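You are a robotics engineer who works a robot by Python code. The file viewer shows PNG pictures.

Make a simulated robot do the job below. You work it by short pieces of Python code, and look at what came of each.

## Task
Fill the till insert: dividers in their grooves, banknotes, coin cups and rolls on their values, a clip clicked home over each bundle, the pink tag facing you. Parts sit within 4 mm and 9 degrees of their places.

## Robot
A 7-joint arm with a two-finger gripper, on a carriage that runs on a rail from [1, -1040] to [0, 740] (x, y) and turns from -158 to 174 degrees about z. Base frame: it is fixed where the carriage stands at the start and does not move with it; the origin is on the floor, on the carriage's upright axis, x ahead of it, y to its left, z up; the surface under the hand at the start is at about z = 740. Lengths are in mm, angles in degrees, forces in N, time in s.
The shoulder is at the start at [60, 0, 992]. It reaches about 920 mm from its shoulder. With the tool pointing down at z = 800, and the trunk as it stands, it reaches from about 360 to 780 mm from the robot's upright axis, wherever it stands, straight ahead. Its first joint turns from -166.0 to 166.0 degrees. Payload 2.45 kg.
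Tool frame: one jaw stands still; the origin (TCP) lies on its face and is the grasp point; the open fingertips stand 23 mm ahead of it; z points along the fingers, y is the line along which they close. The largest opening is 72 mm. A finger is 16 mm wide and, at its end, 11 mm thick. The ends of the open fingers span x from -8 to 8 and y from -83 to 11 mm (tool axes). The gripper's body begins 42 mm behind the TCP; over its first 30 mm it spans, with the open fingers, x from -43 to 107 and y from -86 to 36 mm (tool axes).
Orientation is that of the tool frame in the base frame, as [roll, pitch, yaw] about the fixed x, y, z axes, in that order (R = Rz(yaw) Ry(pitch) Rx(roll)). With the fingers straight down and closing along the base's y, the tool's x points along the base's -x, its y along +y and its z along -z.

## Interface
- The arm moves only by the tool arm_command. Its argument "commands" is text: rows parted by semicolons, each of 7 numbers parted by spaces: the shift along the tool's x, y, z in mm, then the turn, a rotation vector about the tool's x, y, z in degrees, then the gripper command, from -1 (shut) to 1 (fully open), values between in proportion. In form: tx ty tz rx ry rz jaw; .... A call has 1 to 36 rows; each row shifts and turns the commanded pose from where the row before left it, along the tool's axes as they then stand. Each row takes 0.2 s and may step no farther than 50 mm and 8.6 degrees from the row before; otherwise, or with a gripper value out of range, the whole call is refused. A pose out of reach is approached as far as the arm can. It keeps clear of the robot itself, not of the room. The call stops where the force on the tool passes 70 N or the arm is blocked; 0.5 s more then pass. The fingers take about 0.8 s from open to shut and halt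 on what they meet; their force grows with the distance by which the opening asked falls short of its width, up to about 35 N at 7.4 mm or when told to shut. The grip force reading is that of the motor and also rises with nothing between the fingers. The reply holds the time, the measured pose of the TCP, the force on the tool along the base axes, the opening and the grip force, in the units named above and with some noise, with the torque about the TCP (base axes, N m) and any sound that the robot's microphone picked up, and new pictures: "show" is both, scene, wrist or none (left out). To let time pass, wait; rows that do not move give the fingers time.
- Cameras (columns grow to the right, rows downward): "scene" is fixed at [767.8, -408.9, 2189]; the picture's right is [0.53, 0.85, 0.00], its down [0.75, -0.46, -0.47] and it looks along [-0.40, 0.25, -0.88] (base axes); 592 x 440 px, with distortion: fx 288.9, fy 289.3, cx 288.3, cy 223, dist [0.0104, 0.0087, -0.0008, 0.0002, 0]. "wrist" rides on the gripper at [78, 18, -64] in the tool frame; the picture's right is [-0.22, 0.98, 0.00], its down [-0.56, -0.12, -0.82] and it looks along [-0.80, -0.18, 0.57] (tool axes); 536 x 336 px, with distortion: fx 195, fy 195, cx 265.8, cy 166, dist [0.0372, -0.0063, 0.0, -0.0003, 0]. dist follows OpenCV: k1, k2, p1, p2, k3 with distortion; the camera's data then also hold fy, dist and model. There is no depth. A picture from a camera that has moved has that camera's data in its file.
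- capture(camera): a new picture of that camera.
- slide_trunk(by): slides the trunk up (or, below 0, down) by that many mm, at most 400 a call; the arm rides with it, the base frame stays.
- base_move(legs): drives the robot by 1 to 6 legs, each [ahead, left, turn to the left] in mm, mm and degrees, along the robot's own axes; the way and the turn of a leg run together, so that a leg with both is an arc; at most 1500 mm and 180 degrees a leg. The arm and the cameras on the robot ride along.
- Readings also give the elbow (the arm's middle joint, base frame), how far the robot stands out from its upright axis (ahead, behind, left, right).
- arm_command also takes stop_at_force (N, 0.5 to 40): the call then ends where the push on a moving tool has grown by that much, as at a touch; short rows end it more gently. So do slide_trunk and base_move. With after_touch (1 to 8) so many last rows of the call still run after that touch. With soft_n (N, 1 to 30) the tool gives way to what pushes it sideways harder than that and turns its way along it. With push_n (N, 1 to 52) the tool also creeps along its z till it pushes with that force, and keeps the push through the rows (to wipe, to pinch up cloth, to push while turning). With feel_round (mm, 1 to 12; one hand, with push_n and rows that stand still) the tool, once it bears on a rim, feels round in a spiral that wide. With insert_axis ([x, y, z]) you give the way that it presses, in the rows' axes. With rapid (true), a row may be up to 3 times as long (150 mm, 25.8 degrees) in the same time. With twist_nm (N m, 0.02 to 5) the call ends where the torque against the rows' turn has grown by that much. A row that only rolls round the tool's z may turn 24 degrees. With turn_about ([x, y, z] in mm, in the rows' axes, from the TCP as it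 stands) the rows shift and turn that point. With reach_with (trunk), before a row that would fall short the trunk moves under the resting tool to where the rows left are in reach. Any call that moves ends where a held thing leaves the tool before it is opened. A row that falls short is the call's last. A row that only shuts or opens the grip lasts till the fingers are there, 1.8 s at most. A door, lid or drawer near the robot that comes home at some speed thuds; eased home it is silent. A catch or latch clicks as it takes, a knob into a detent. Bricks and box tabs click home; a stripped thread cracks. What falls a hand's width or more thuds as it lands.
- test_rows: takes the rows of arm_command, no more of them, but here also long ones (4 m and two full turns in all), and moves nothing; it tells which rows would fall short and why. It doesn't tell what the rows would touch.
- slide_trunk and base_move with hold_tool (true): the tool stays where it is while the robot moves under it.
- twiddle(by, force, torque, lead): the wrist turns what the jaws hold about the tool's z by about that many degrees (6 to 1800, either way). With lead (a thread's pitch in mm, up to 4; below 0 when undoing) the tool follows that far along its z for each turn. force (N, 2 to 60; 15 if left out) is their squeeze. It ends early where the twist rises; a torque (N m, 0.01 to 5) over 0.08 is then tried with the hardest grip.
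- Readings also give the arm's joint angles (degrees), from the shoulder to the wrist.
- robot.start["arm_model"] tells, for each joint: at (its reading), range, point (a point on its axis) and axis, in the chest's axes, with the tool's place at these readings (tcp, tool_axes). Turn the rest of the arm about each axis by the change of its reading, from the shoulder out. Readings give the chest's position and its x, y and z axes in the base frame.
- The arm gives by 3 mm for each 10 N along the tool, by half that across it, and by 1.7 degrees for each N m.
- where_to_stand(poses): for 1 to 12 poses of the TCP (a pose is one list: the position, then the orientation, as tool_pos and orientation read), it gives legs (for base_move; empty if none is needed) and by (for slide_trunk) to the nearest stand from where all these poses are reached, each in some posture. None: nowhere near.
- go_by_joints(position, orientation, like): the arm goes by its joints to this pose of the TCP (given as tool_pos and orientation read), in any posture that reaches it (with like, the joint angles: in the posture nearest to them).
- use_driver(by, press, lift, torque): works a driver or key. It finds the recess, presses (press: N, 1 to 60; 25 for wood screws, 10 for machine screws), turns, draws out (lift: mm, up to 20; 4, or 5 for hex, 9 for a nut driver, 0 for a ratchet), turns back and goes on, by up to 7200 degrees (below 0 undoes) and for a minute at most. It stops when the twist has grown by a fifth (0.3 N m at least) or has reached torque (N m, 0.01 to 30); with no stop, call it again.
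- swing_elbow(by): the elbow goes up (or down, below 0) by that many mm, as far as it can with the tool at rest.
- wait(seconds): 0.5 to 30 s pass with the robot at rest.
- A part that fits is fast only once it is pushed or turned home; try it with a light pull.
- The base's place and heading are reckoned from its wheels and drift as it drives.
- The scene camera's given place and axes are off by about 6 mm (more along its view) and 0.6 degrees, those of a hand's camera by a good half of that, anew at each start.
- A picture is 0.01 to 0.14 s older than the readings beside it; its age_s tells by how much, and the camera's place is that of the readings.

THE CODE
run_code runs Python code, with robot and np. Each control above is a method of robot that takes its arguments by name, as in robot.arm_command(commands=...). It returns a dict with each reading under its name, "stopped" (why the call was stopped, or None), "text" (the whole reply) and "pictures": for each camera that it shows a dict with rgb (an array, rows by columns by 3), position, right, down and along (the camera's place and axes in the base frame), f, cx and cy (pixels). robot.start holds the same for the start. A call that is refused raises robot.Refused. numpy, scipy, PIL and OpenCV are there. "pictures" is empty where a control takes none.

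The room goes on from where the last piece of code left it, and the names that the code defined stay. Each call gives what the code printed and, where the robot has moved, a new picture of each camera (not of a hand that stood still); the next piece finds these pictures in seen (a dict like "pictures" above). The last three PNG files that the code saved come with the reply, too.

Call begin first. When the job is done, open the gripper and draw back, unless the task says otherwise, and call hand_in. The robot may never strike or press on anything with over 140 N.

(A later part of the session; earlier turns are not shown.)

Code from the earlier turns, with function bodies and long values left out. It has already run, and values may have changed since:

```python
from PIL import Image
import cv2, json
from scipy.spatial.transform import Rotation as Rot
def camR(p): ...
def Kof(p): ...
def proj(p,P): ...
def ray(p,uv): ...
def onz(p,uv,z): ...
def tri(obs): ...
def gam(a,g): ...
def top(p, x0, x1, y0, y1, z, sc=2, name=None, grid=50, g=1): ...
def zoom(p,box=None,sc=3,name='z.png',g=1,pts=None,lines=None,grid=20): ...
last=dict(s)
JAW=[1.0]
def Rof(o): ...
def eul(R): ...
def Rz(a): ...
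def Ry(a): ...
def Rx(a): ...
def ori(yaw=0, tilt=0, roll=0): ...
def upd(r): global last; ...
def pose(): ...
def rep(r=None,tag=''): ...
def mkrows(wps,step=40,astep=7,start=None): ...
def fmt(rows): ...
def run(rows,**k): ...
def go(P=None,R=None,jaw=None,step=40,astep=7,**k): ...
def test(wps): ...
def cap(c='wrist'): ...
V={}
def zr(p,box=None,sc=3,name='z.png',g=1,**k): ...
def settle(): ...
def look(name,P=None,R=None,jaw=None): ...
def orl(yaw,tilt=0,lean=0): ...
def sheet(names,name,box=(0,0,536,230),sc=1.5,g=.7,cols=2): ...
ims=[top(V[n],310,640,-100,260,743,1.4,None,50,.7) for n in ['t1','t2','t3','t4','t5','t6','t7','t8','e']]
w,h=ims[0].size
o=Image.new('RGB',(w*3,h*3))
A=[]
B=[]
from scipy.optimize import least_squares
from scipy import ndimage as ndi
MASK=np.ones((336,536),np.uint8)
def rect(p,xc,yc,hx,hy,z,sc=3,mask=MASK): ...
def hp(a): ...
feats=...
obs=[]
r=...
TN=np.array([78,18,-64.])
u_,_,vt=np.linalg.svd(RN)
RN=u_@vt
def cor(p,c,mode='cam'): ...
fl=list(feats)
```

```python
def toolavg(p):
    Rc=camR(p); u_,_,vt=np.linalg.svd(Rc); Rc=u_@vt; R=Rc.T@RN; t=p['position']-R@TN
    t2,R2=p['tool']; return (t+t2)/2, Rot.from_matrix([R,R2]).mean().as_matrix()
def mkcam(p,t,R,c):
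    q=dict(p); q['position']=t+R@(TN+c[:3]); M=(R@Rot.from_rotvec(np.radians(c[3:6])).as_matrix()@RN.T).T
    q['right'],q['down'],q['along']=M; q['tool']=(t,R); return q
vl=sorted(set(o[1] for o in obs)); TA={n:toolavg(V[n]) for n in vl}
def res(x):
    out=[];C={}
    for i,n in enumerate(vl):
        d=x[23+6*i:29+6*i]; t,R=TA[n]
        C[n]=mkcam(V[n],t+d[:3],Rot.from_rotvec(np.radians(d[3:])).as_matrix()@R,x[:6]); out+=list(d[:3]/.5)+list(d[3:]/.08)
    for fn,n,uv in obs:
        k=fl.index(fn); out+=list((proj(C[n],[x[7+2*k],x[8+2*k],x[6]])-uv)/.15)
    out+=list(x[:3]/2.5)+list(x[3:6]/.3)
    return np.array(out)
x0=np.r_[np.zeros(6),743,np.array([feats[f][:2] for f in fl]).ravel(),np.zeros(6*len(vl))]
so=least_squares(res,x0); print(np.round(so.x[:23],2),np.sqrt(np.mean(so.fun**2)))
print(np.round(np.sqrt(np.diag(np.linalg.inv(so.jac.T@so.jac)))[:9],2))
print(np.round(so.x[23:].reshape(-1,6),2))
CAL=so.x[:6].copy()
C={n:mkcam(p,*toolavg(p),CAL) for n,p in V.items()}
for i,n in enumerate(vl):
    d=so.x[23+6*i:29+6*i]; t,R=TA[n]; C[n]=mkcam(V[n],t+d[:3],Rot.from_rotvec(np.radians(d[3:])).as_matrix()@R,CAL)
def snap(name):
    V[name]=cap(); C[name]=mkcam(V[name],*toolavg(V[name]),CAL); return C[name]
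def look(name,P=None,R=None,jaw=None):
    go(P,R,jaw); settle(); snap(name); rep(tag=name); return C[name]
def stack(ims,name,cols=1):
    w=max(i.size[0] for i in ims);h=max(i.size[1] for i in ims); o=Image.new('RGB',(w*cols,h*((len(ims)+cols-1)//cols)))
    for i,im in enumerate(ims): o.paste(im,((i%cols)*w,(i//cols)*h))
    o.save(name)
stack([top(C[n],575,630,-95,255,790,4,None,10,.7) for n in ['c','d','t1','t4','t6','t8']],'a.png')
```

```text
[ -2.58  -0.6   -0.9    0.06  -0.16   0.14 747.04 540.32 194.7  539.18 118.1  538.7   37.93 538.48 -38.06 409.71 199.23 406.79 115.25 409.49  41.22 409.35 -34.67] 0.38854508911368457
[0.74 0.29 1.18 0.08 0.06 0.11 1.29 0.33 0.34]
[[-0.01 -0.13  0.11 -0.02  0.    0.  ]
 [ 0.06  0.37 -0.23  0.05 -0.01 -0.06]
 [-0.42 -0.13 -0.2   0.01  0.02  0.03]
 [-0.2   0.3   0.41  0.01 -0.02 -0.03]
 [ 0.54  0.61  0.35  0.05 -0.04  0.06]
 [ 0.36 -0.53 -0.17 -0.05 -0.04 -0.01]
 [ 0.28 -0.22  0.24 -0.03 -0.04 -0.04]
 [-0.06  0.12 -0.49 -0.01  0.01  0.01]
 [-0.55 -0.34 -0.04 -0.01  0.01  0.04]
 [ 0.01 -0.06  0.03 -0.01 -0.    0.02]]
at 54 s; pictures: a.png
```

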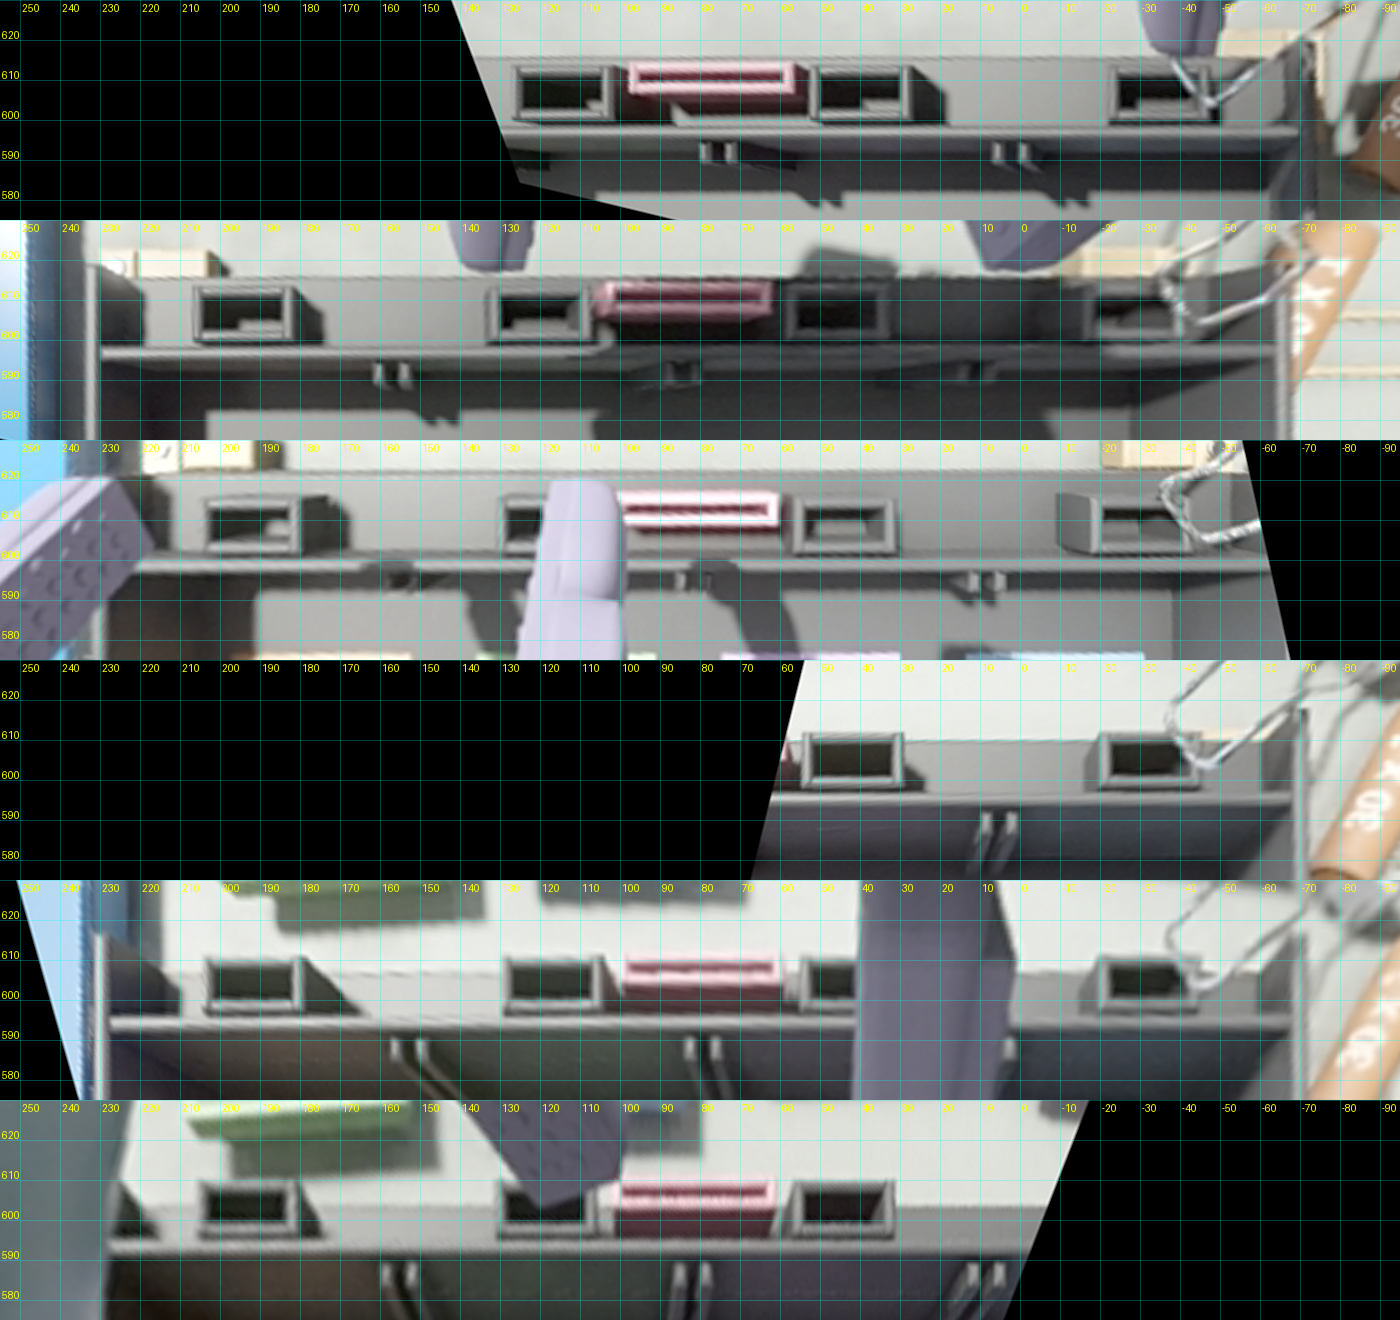

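```python
stack([top(C[n],580,625,-95,255,783,4,None,10,.7) for n in ['c','d','t1','t4','t6','t8']],'a.png')
stack([top(C[n],420,460,-95,255,783,4,None,10,.5) for n in ['e','t2','t3','t4','t5','t6','t7','t8']],'b.png')
```

```text
at 54 s; pictures: a.png, b.png
```

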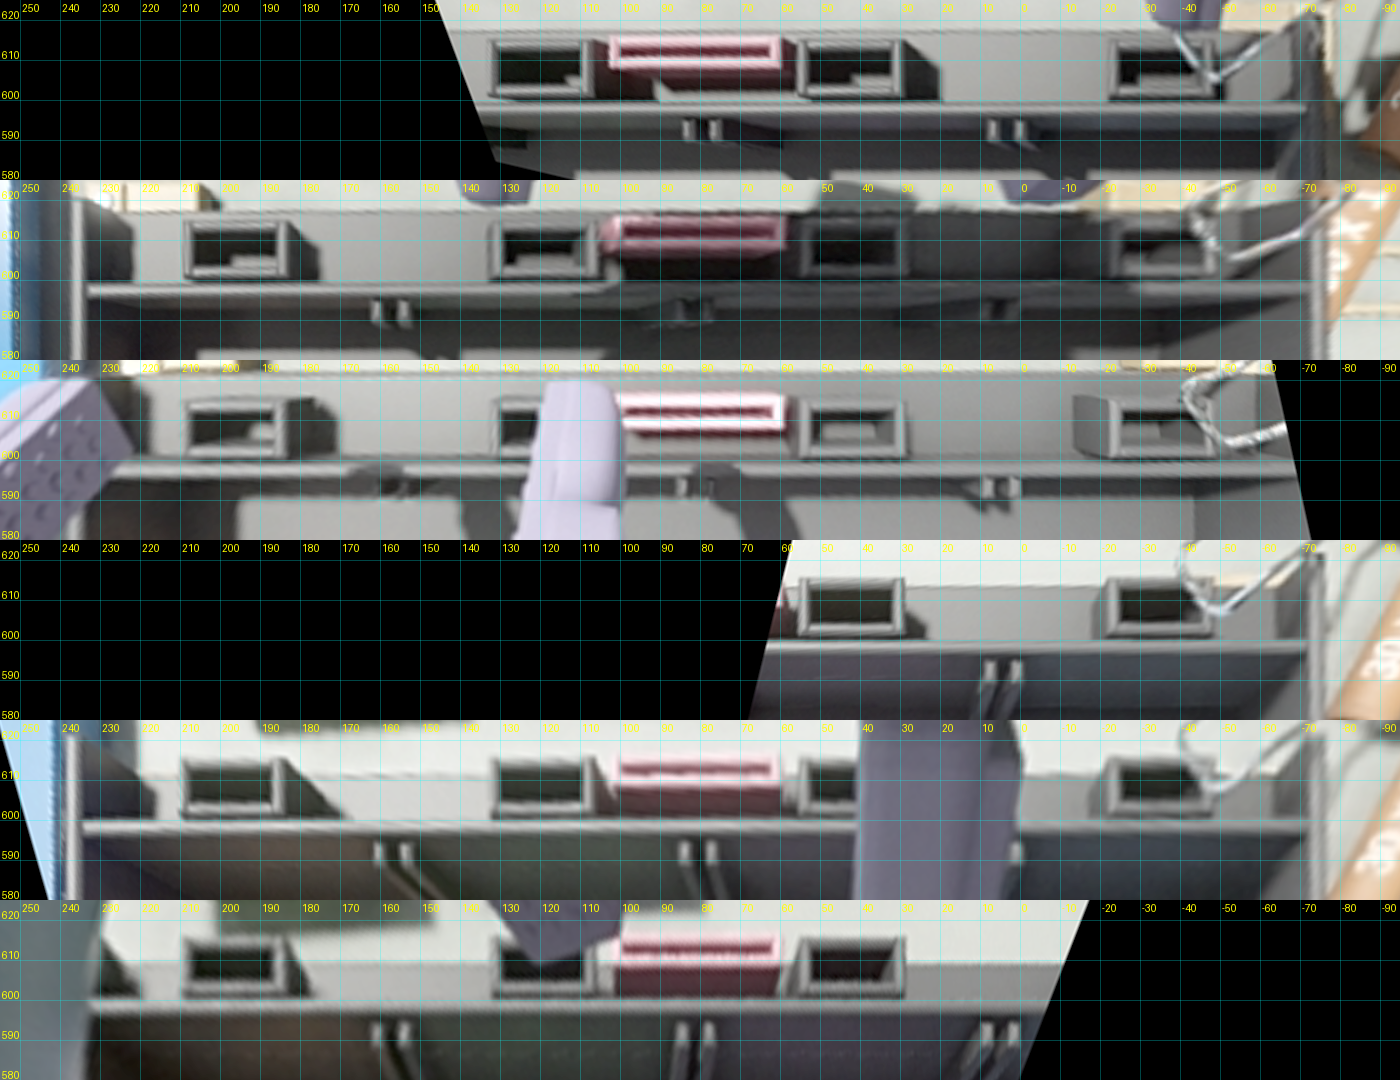

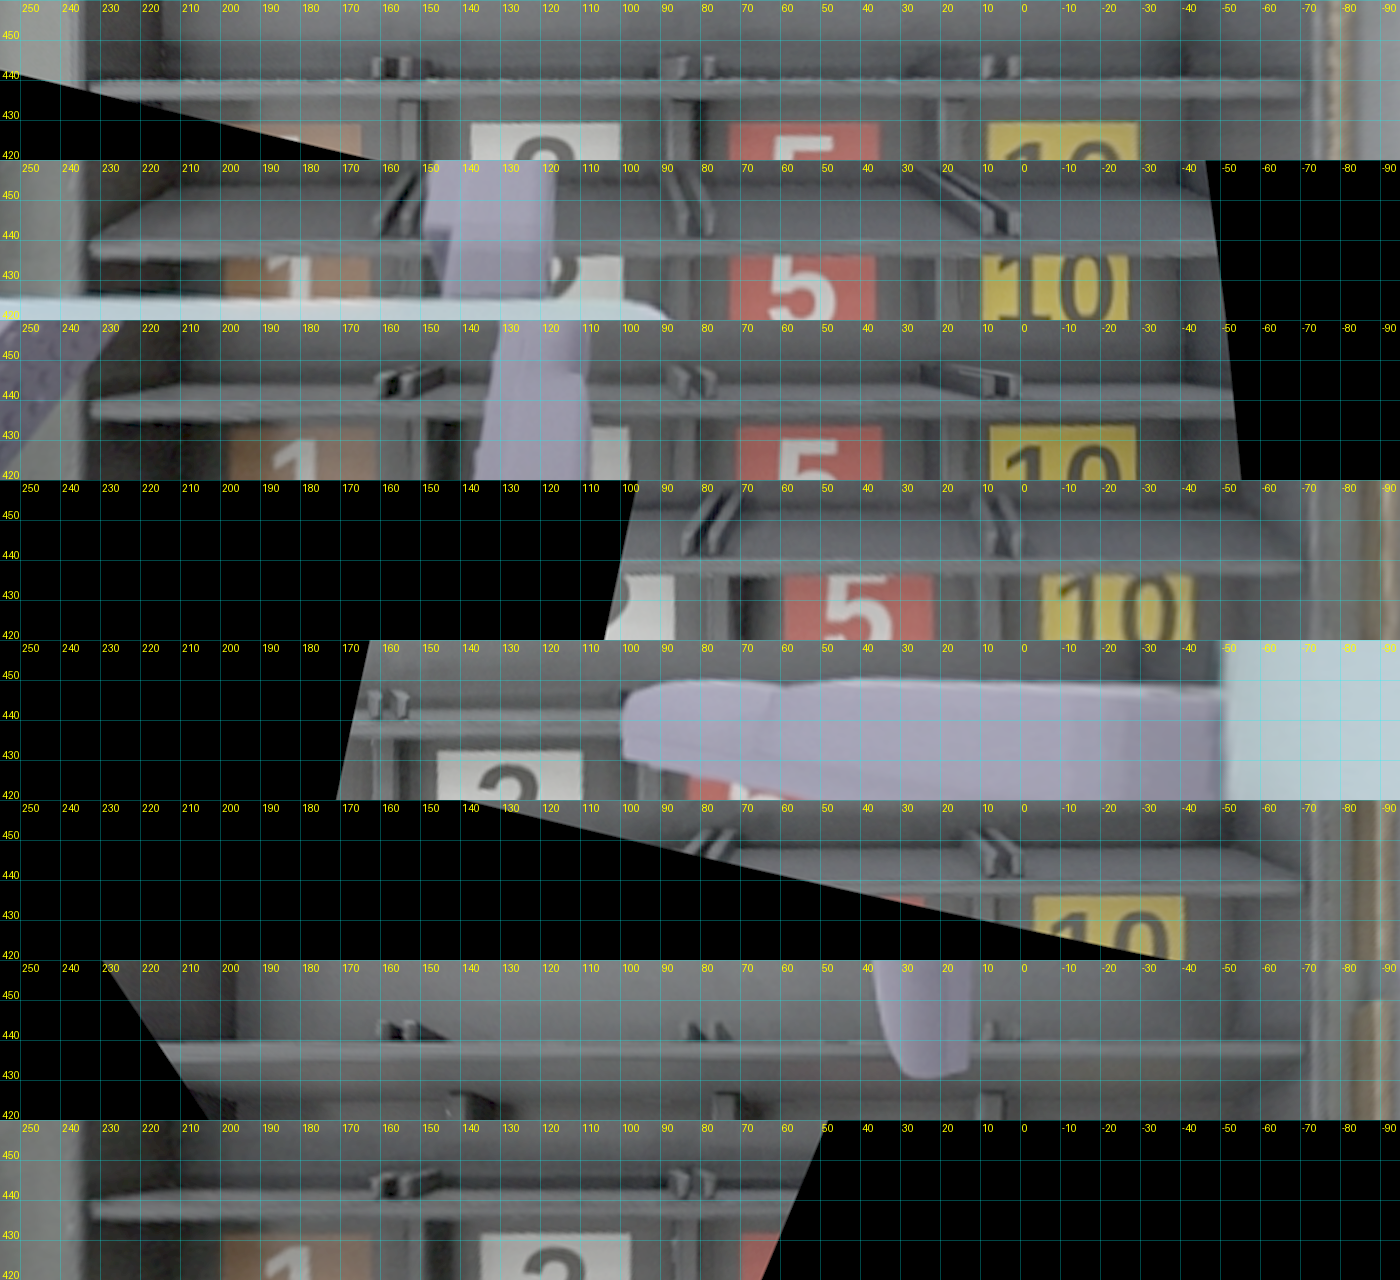

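```python
go([470,0,920],ori(20,20))
look('d1',[440,-130,880],ori(0,30))
look('d2',[400,-270,880],ori(0,35))
go([430,-200,900],ori(-45,20))
look('d3',[420,-150,860],ori(-80,15))
look('d4',[430,-290,860],ori(-80,30))
look('d5',[560,-270,840],ori(-80,30))
sheet(['d1','d2','d3','d4','d5'],'a.png')
```

```text
d1 t 58.0 pos [440.4, -128.4, 879.5] ori [179.7, -30.0, 179.8] F [0.0, 0.1, -0.1] T [0.0, 0.0, -0.01] w 71.9 gf 0.1 stop None
   >> mean force: [-0.19, 0.42, -0.09]
   >> joints allow a turn about the tool's z of: [330.0, -170.0]
d2 t 59.7 pos [403.1, -271.6, 880.2] ori [-179.9, -35.2, -180.0] F [-0.2, -0.7, 0.1] T [0.0, -0.01, -0.01] w 71.9 gf 0.1 stop None
   >> mean force: [0.14, -0.06, -0.31]
   >> joints allow a turn about the tool's z of: [350.0, -140.0]
d3 t 63.6 pos [419.3, -148.3, 859.6] ori [-179.5, -14.7, 100.1] F [0.4, 0.6, -0.2] T [0.01, -0.01, 0.02] w 71.9 gf 0.1 stop None
   >> mean force: [0.05, -0.08, 0.35]
   >> joints allow a turn about the tool's z of: [270.0, -260.0]
d4 t 65.4 pos [430.8, -290.3, 859.3] ori [179.8, -30.1, 100.0] F [0.1, -0.3, -0.2] T [-0.02, 0.01, -0.01] w 71.9 gf 0.0 stop None
   >> mean force: [-0.16, 0.02, 0.17]
   >> joints allow a turn about the tool's z of: [260.0, -220.0]
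d5 t 67.2 pos [557.1, -269.7, 838.1] ori [-180.0, -30.1, 100.1] F [-0.7, 0.2, -1.4] T [0.02, -0.01, 0.02] w 71.9 gf 0.0 stop None
   >> mean force: [0.05, -0.27, 0.08]
   >> joints allow a turn about the tool's z of: [240.0, -210.0]
at 67 s; pictures: scene, wrist, a.png
```

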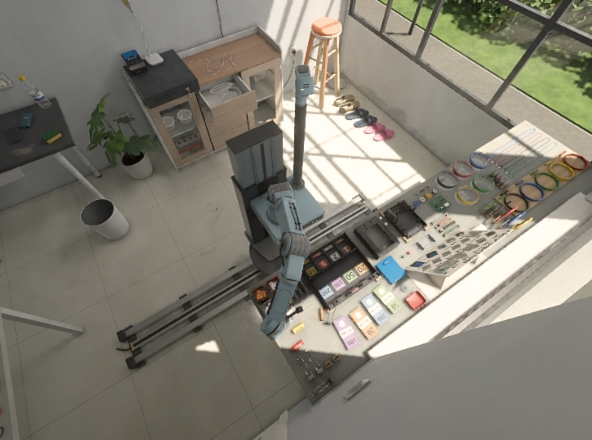

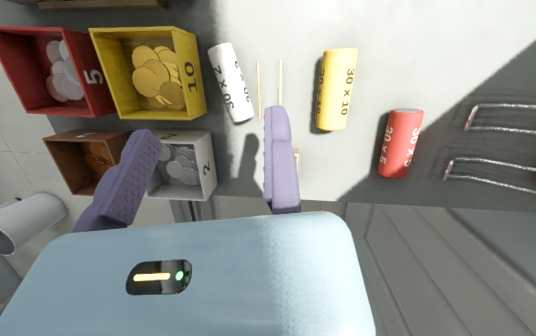

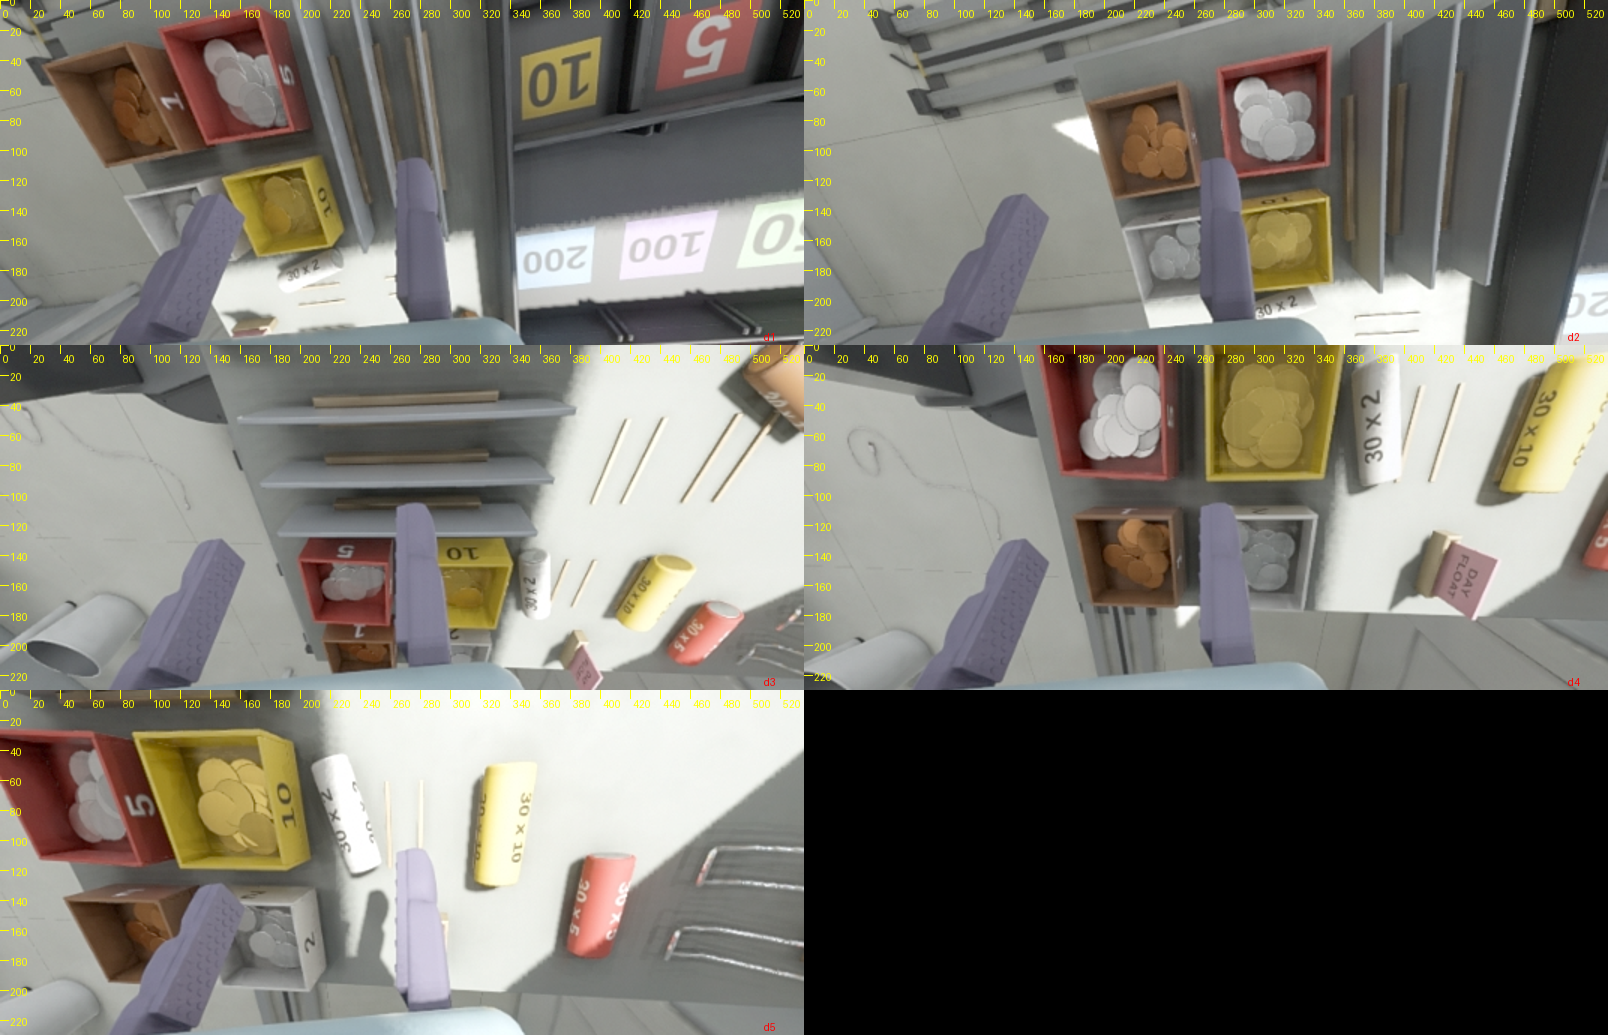

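```python
stack([top(C[n],320,510,-370,-90,z,2.5,None,10,.7) for z in (783,) for n in ['d1','d2','d3','a']],'a.png',2)
stack([top(C[n],320,510,-370,-90,z,2.5,None,10,.7) for z in (795,) for n in ['d1','d2','d3','a']],'b.png',2)
zoom(C['d3'],(140,10,400,140),6,'c.png',g=.8)
```

```text
at 67 s; pictures: a.png, b.png, c.png
```

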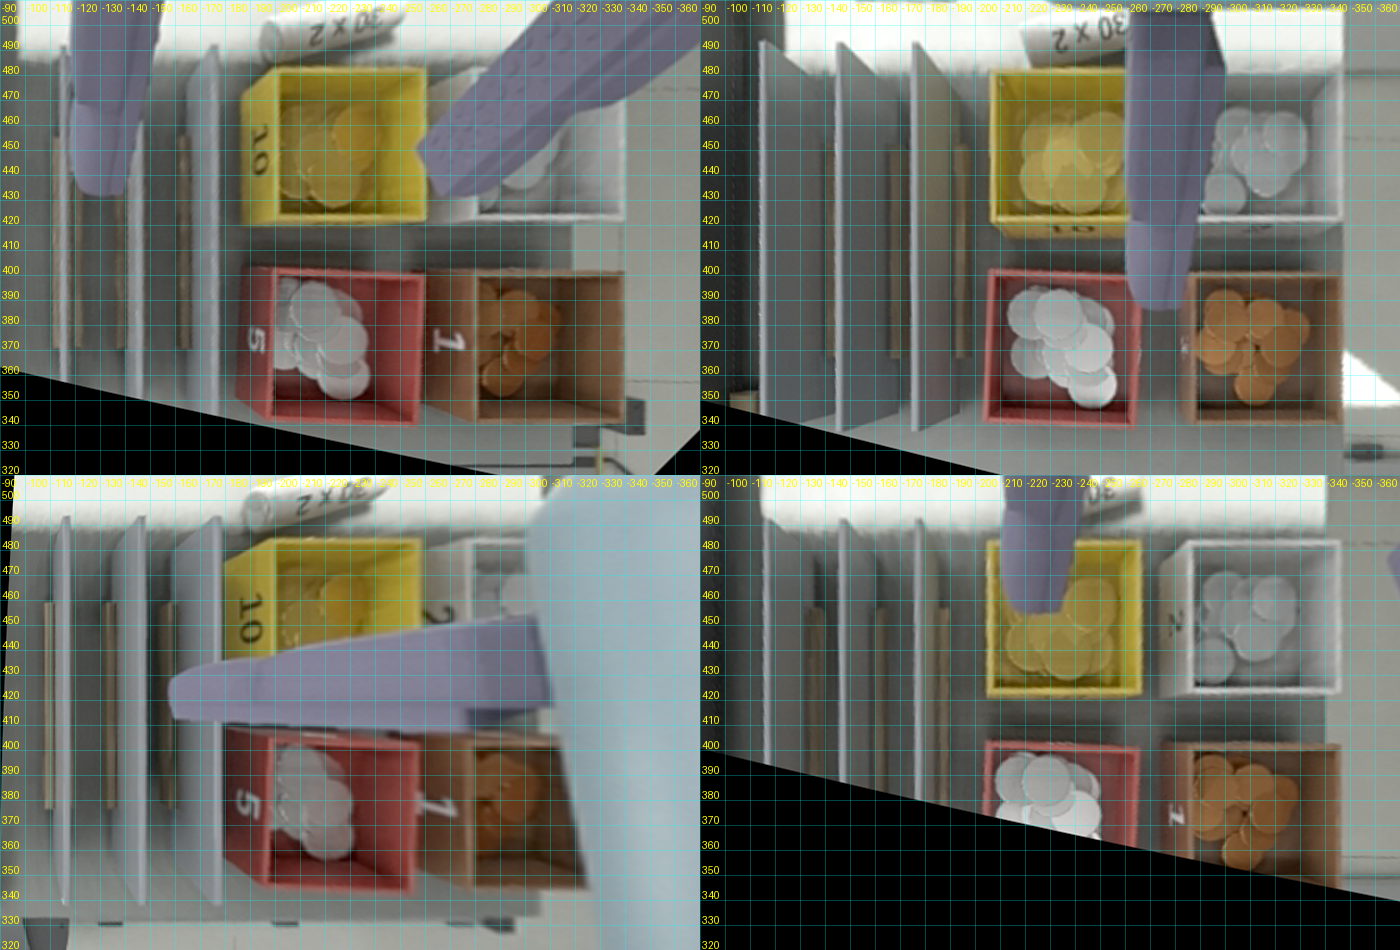

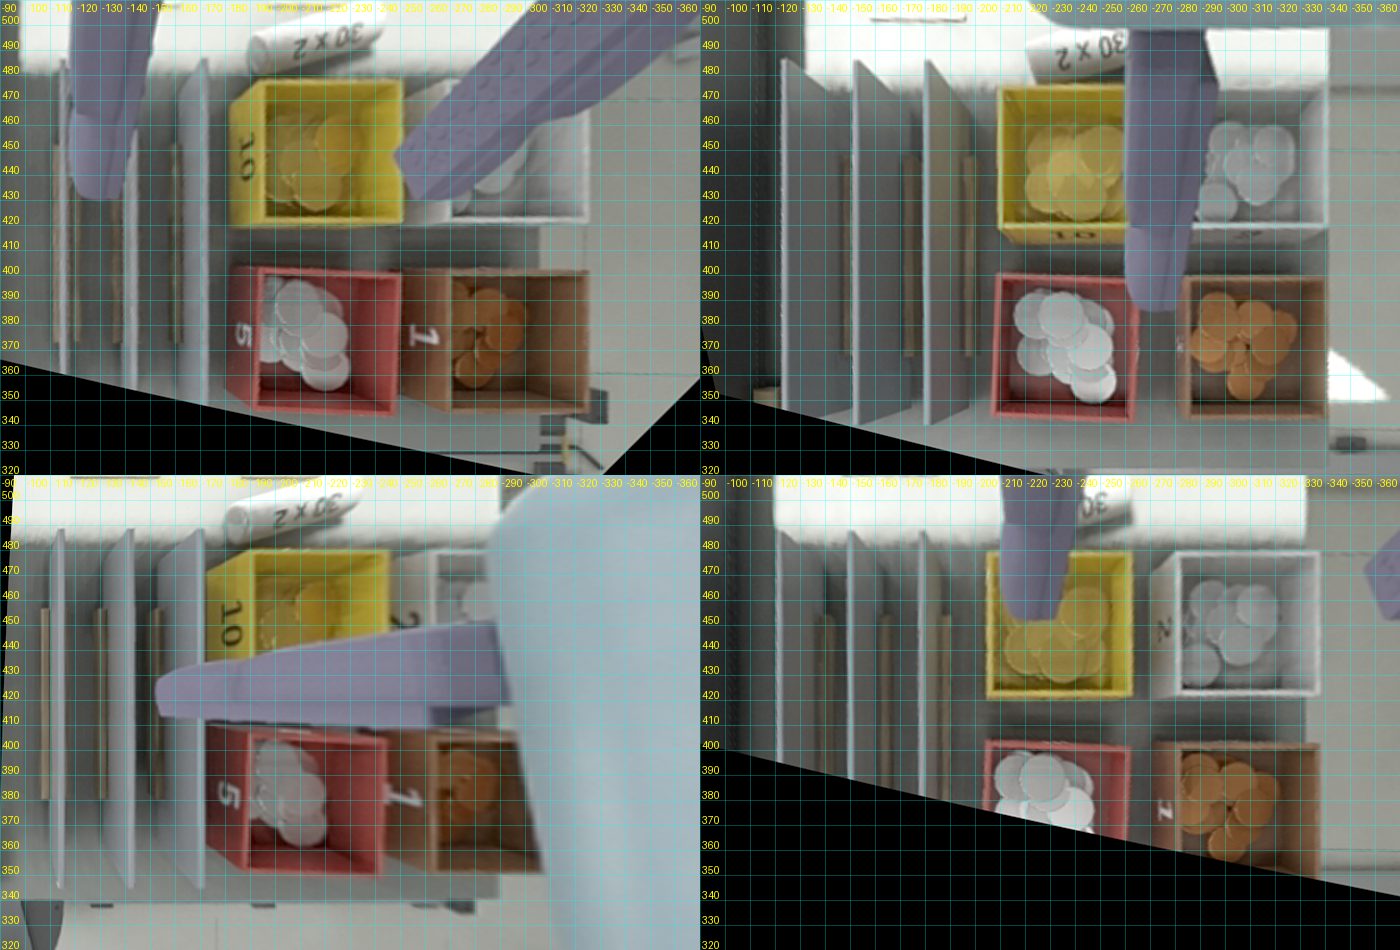

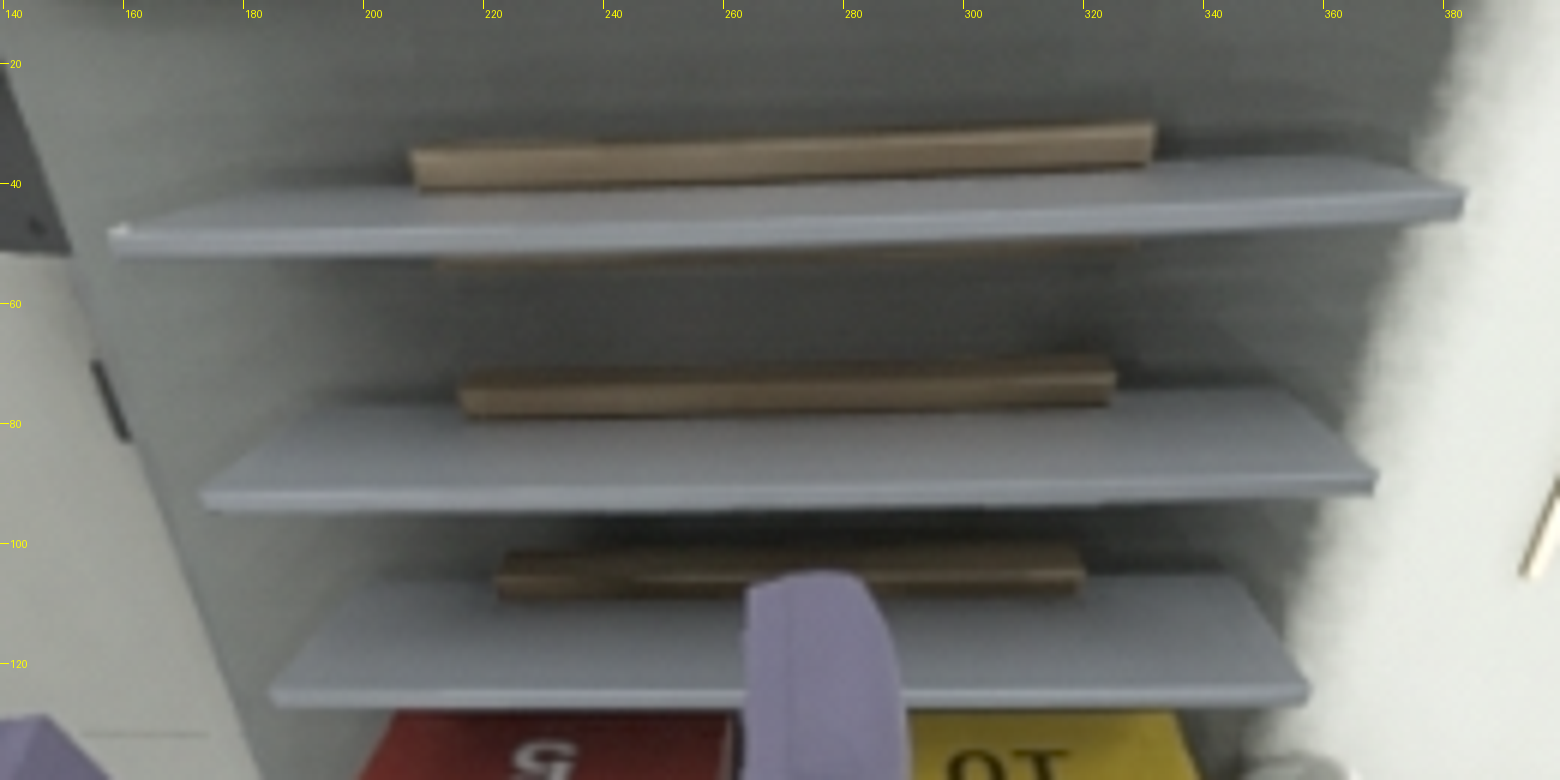

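```python
stack([top(C[n],325,500,-360,-190,776,3,None,10,.7) for n in ['d1','d2','d3','a','d4','d5']],'a.png',3)
stack([top(C[n],490,700,-380,-90,744,2.4,None,10,1.3) for n in ['b','c','k','d3','d5','a']],'b.png',2)
stack([top(C[n],645,850,-130,260,755,2.,None,10,1.2) for n in ['b','c','d','f','k','t8']],'c.png',2)
```

```text
at 67 s; pictures: a.png, b.png, c.png
```

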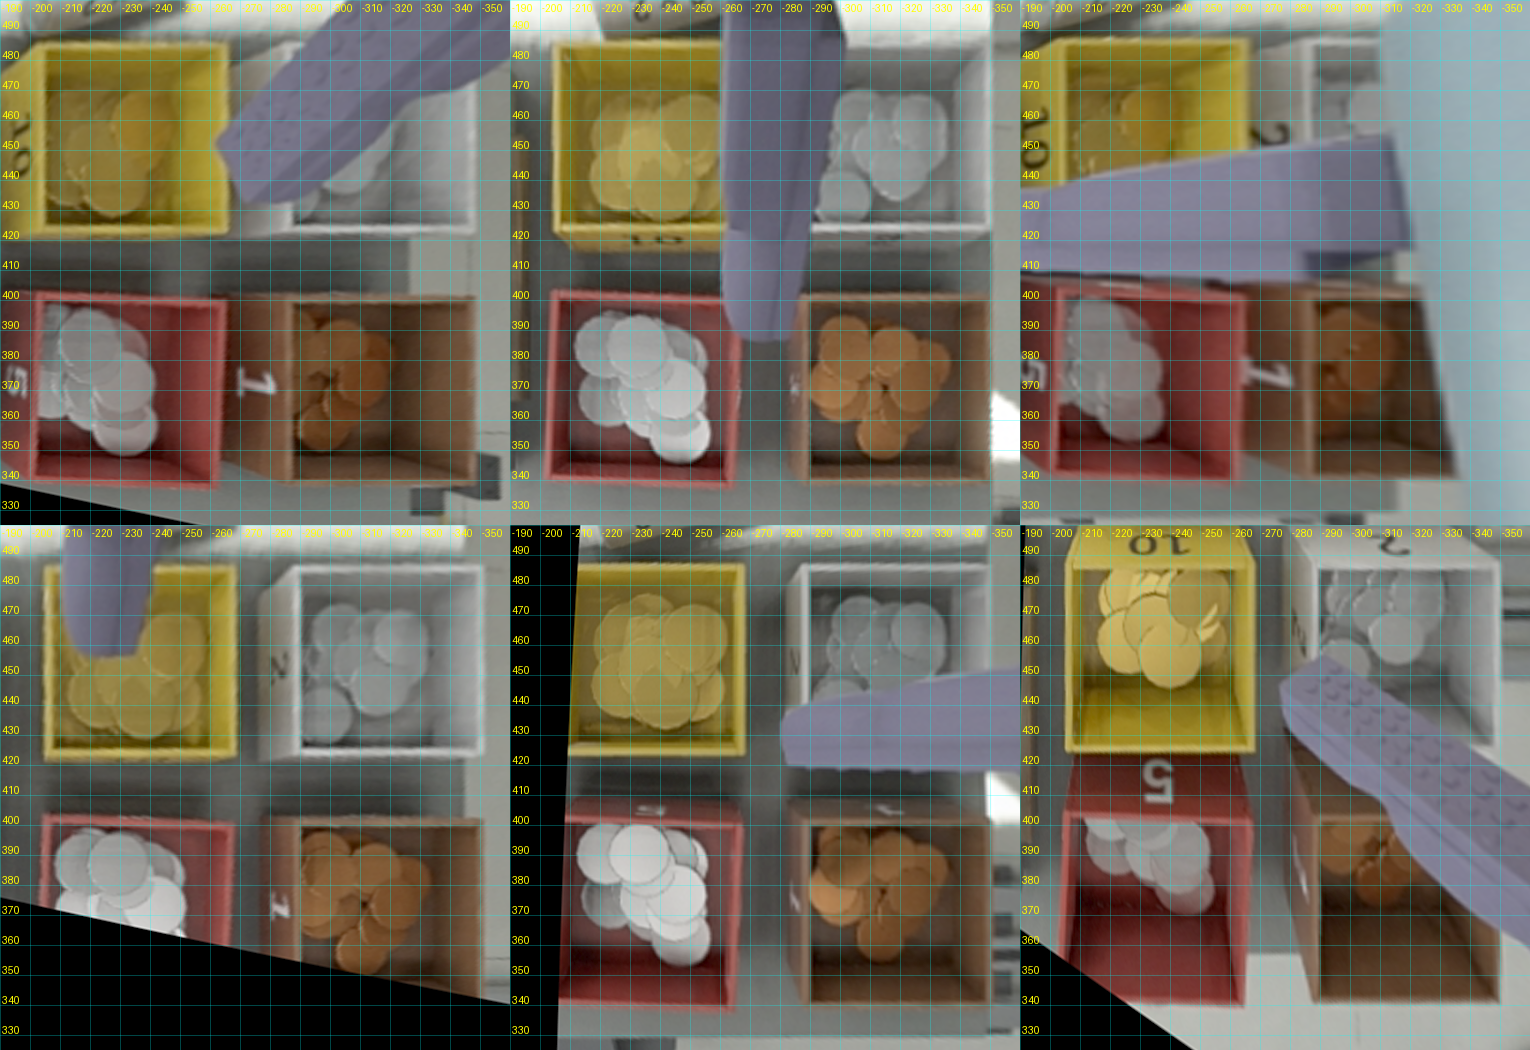

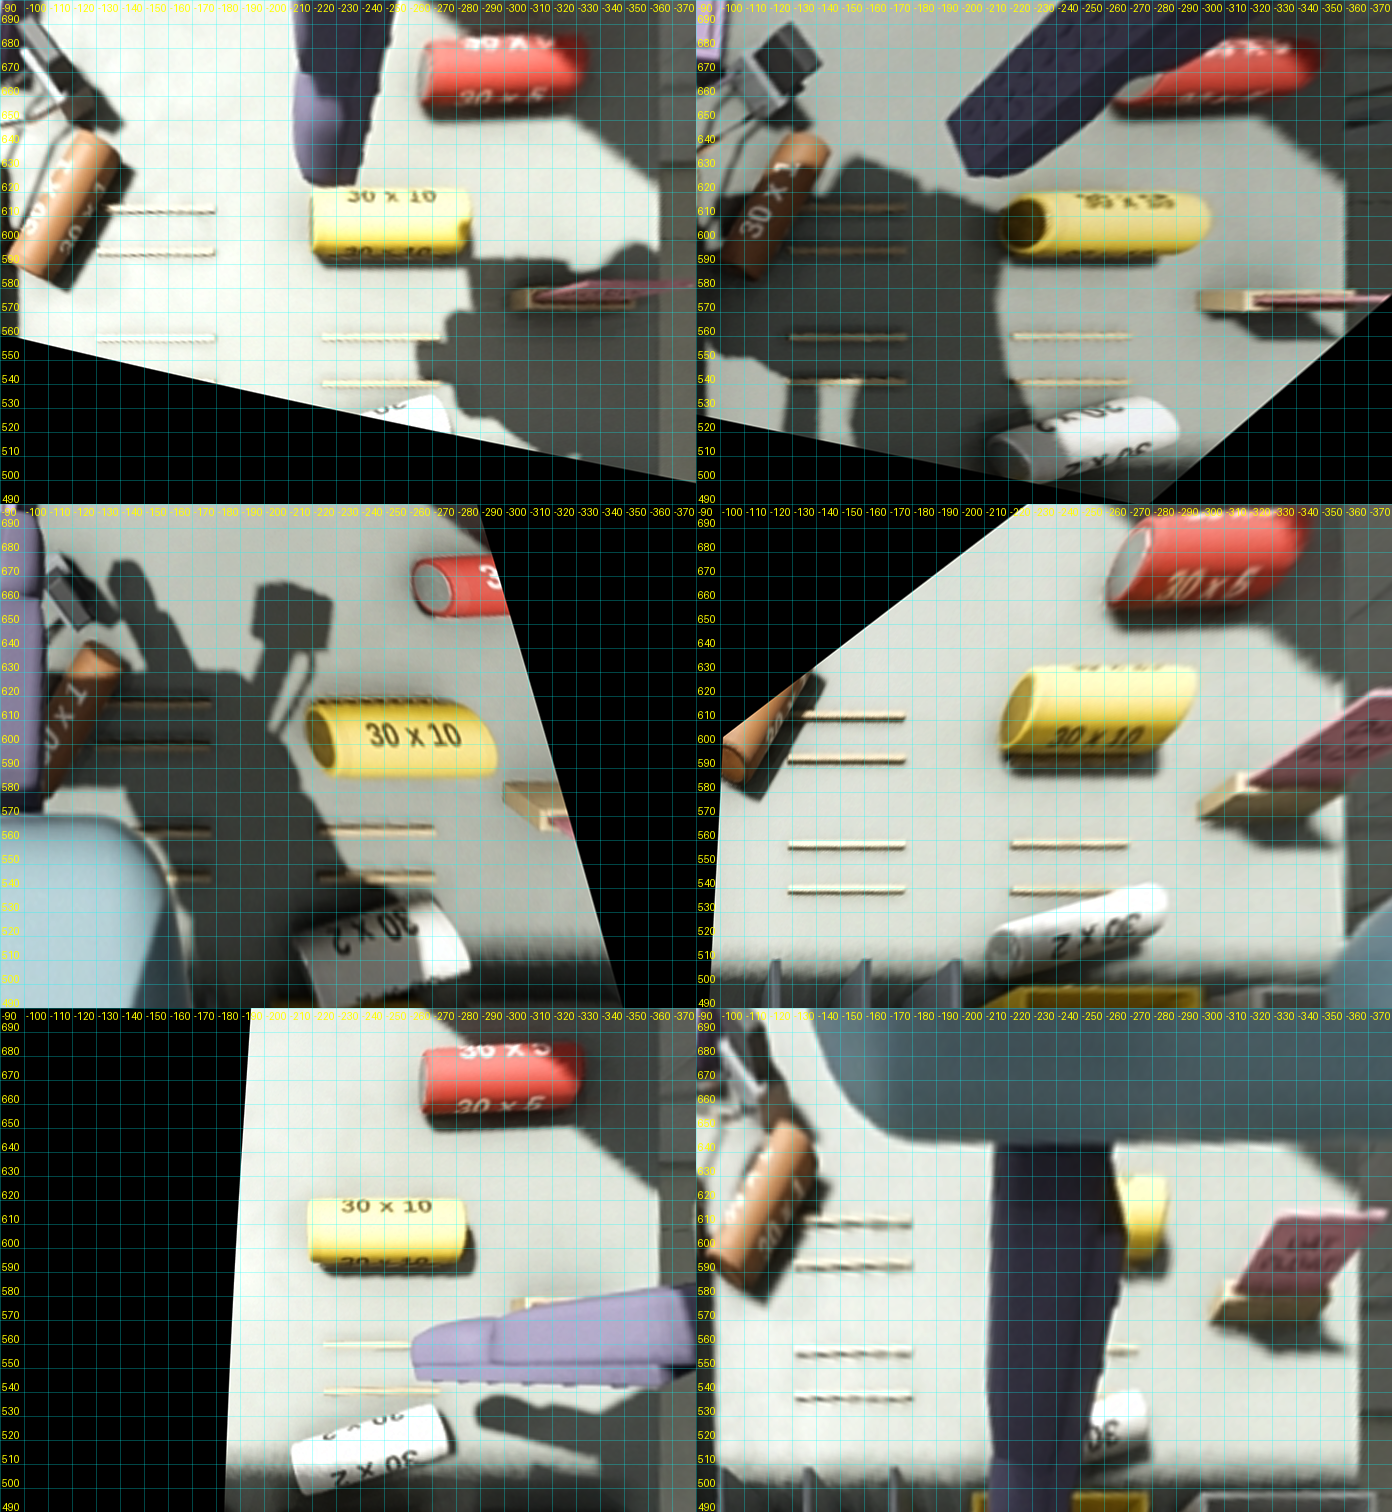

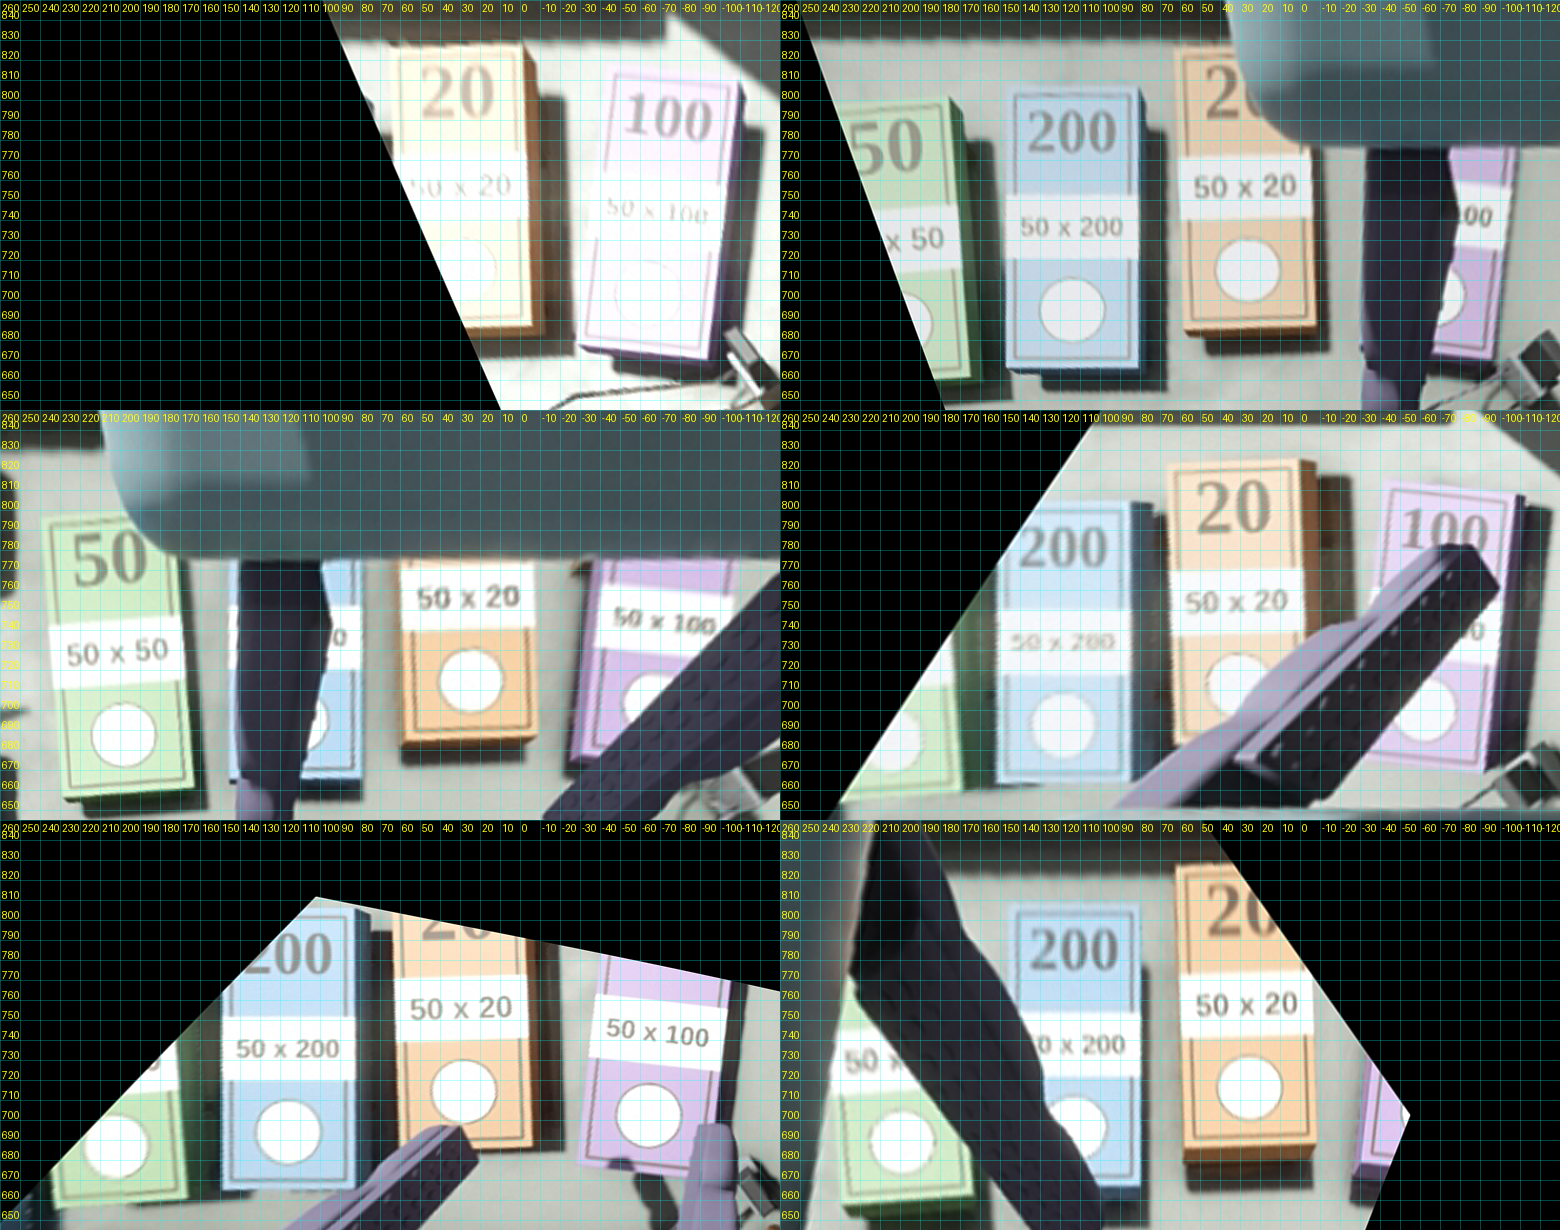

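```python
def grip(j,n=1):
    r=run([[0,0,0,0,0,0,j]]*n); return r
def wj(w): return w/36.-1
def goc(P,R=None,jaw=None,tol=.8,**k):
    r=go(P,R,jaw,**k)
    if not r['stopped']:
        settle()
        if np.linalg.norm(pose()[0]-P)>tol: go(P,R); settle()
    return last
def rel(d,jaw=None,step=40,**k):
    # shift in base axes, orientation kept
    p,R=pose(); d=np.array(d,float); n=max(1,int(np.ceil(np.linalg.norm(d)/step)))
    return run([list(R.T@d/n)+[0,0,0,JAW[0] if jaw is None else jaw]]*n,**k)
go([560,-230,880],ori(-40,0)); go([560,-195,830],ori(0,0),jaw=-1); grip(-1); rep()
goc([575,-195,775],ori(0,0)); snap('closed'); rep()
rel([0,0,-20],step=1,stop_at_force=2); rep(); settle(); rep()
rel([0,0,100]); go([480,80,870]); goc([480,80,780],ori(0,0)); rep()
rel([0,0,-20],step=1,stop_at_force=2); rep(); settle(); rep()
rel([0,0,80]);
p=C['closed']; t,R=p['tool']
T=lambda a:t+R@np.array(a,float)
zoom(p,(200,80,340,230),7,'a.png',g=.7,lines=[[T([8,0,-30]),T([8,0,23]),T([8,11,23]),T([8,11,0])],[T([8,0,23]),T([-8,0,23]),T([-8,11,23]),T([8,11,23])],[T([8,0,23]),T([8,-11,23]),T([8,-11,0])]])
```

```text
t 71.2 pos [559.8, -195.6, 829.7] ori [-179.7, 0.0, 180.0] F [0.0, 0.5, -0.5] T [-0.02, 0.04, 0.02] w 0.0 gf 26.0 stop None
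   >> mean force: [-0.35, -0.49, -0.07]
   >> joints allow a turn about the tool's z of: [320.0, -170.0]
 t 72.5 pos [574.9, -195.2, 775.3] ori [180.0, -0.3, 180.0] F [-0.5, -1.1, 0.4] T [0.02, -0.01, -0.02] w 0.0 gf 26.1 stop None
   >> mean force: [0.18, 0.43, 0.06]
   >> joints allow a turn about the tool's z of: [310.0, -170.0]
STOPPED stopped in row 15: the force on the tool changed by as much as was asked; the commanded pose now lies on the row's line, as far along as the tool got
 t 76.0 pos [575.2, -193.8, 763.5] ori [180.0, -0.3, 180.0] F [-0.5, -1.1, -0.2] T [0.02, 0.0, 0.01] w 0.0 gf 26.6 stop stopped in row 15: the force on the tool changed by as much as was asked; the commanded pose now lies on the row's line, as far along as the tool got
   >> joints allow a turn about the tool's z of: [280.0, -170.0]
   >> stopped in row 15: the force on the tool changed by as much as was asked; the commanded pose now lies on the row's line, as far along as the tool got
 t 76.4 pos [575.2, -193.8, 763.5] ori [180.0, -0.3, 180.0] F [-0.4, 0.4, -0.1] T [-0.01, 0.02, -0.01] w 0.0 gf 26.1 stop None
   >> mean force: [0.04, -0.2, -0.29]
   >> joints allow a turn about the tool's z of: [280.0, -170.0]
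 t 82.4 pos [481.2, 81.0, 780.7] ori [179.9, 0.0, 180.0] F [-0.2, -0.1, 0.8] T [-0.05, -0.03, 0.0] w 0.0 gf 26.1 stop None
   >> mean force: [-0.16, -0.09, 0.25]
   >> joints allow a turn about the tool's z of: [260.0, -230.0]
STOPPED stopped in row 11: the force on the tool changed by as much as was asked; the commanded pose now lies on the row's line, as far along as the tool got
 t 85.1 pos [482.1, 79.4, 772.0] ori [179.9, 0.0, 180.0] F [-0.2, 0.2, -0.1] T [0.0, 0.04, 0.01] w 0.0 gf 26.3 stop stopped in row 11: the force on the tool changed by as much as was asked; the commanded pose now lies on the row's line, as far along as the tool got
   >> joints allow a turn about the tool's z of: [260.0, -230.0]
   >> stopped in row 11: the force on the tool changed by as much as was asked; the commanded pose now lies on the row's line, as far along as the tool got
 t 85.5 pos [482.1, 79.4, 772.0] ori [179.9, 0.0, 180.0] F [-0.8, -0.5, -0.8] T [0.0, 0.01, -0.01] w 0.0 gf 25.9 stop None
   >> mean force: [-0.08, -0.03, 0.13]
   >> joints allow a turn about the tool's z of: [260.0, -230.0]
at 86 s; pictures: scene, wrist, a.png
```

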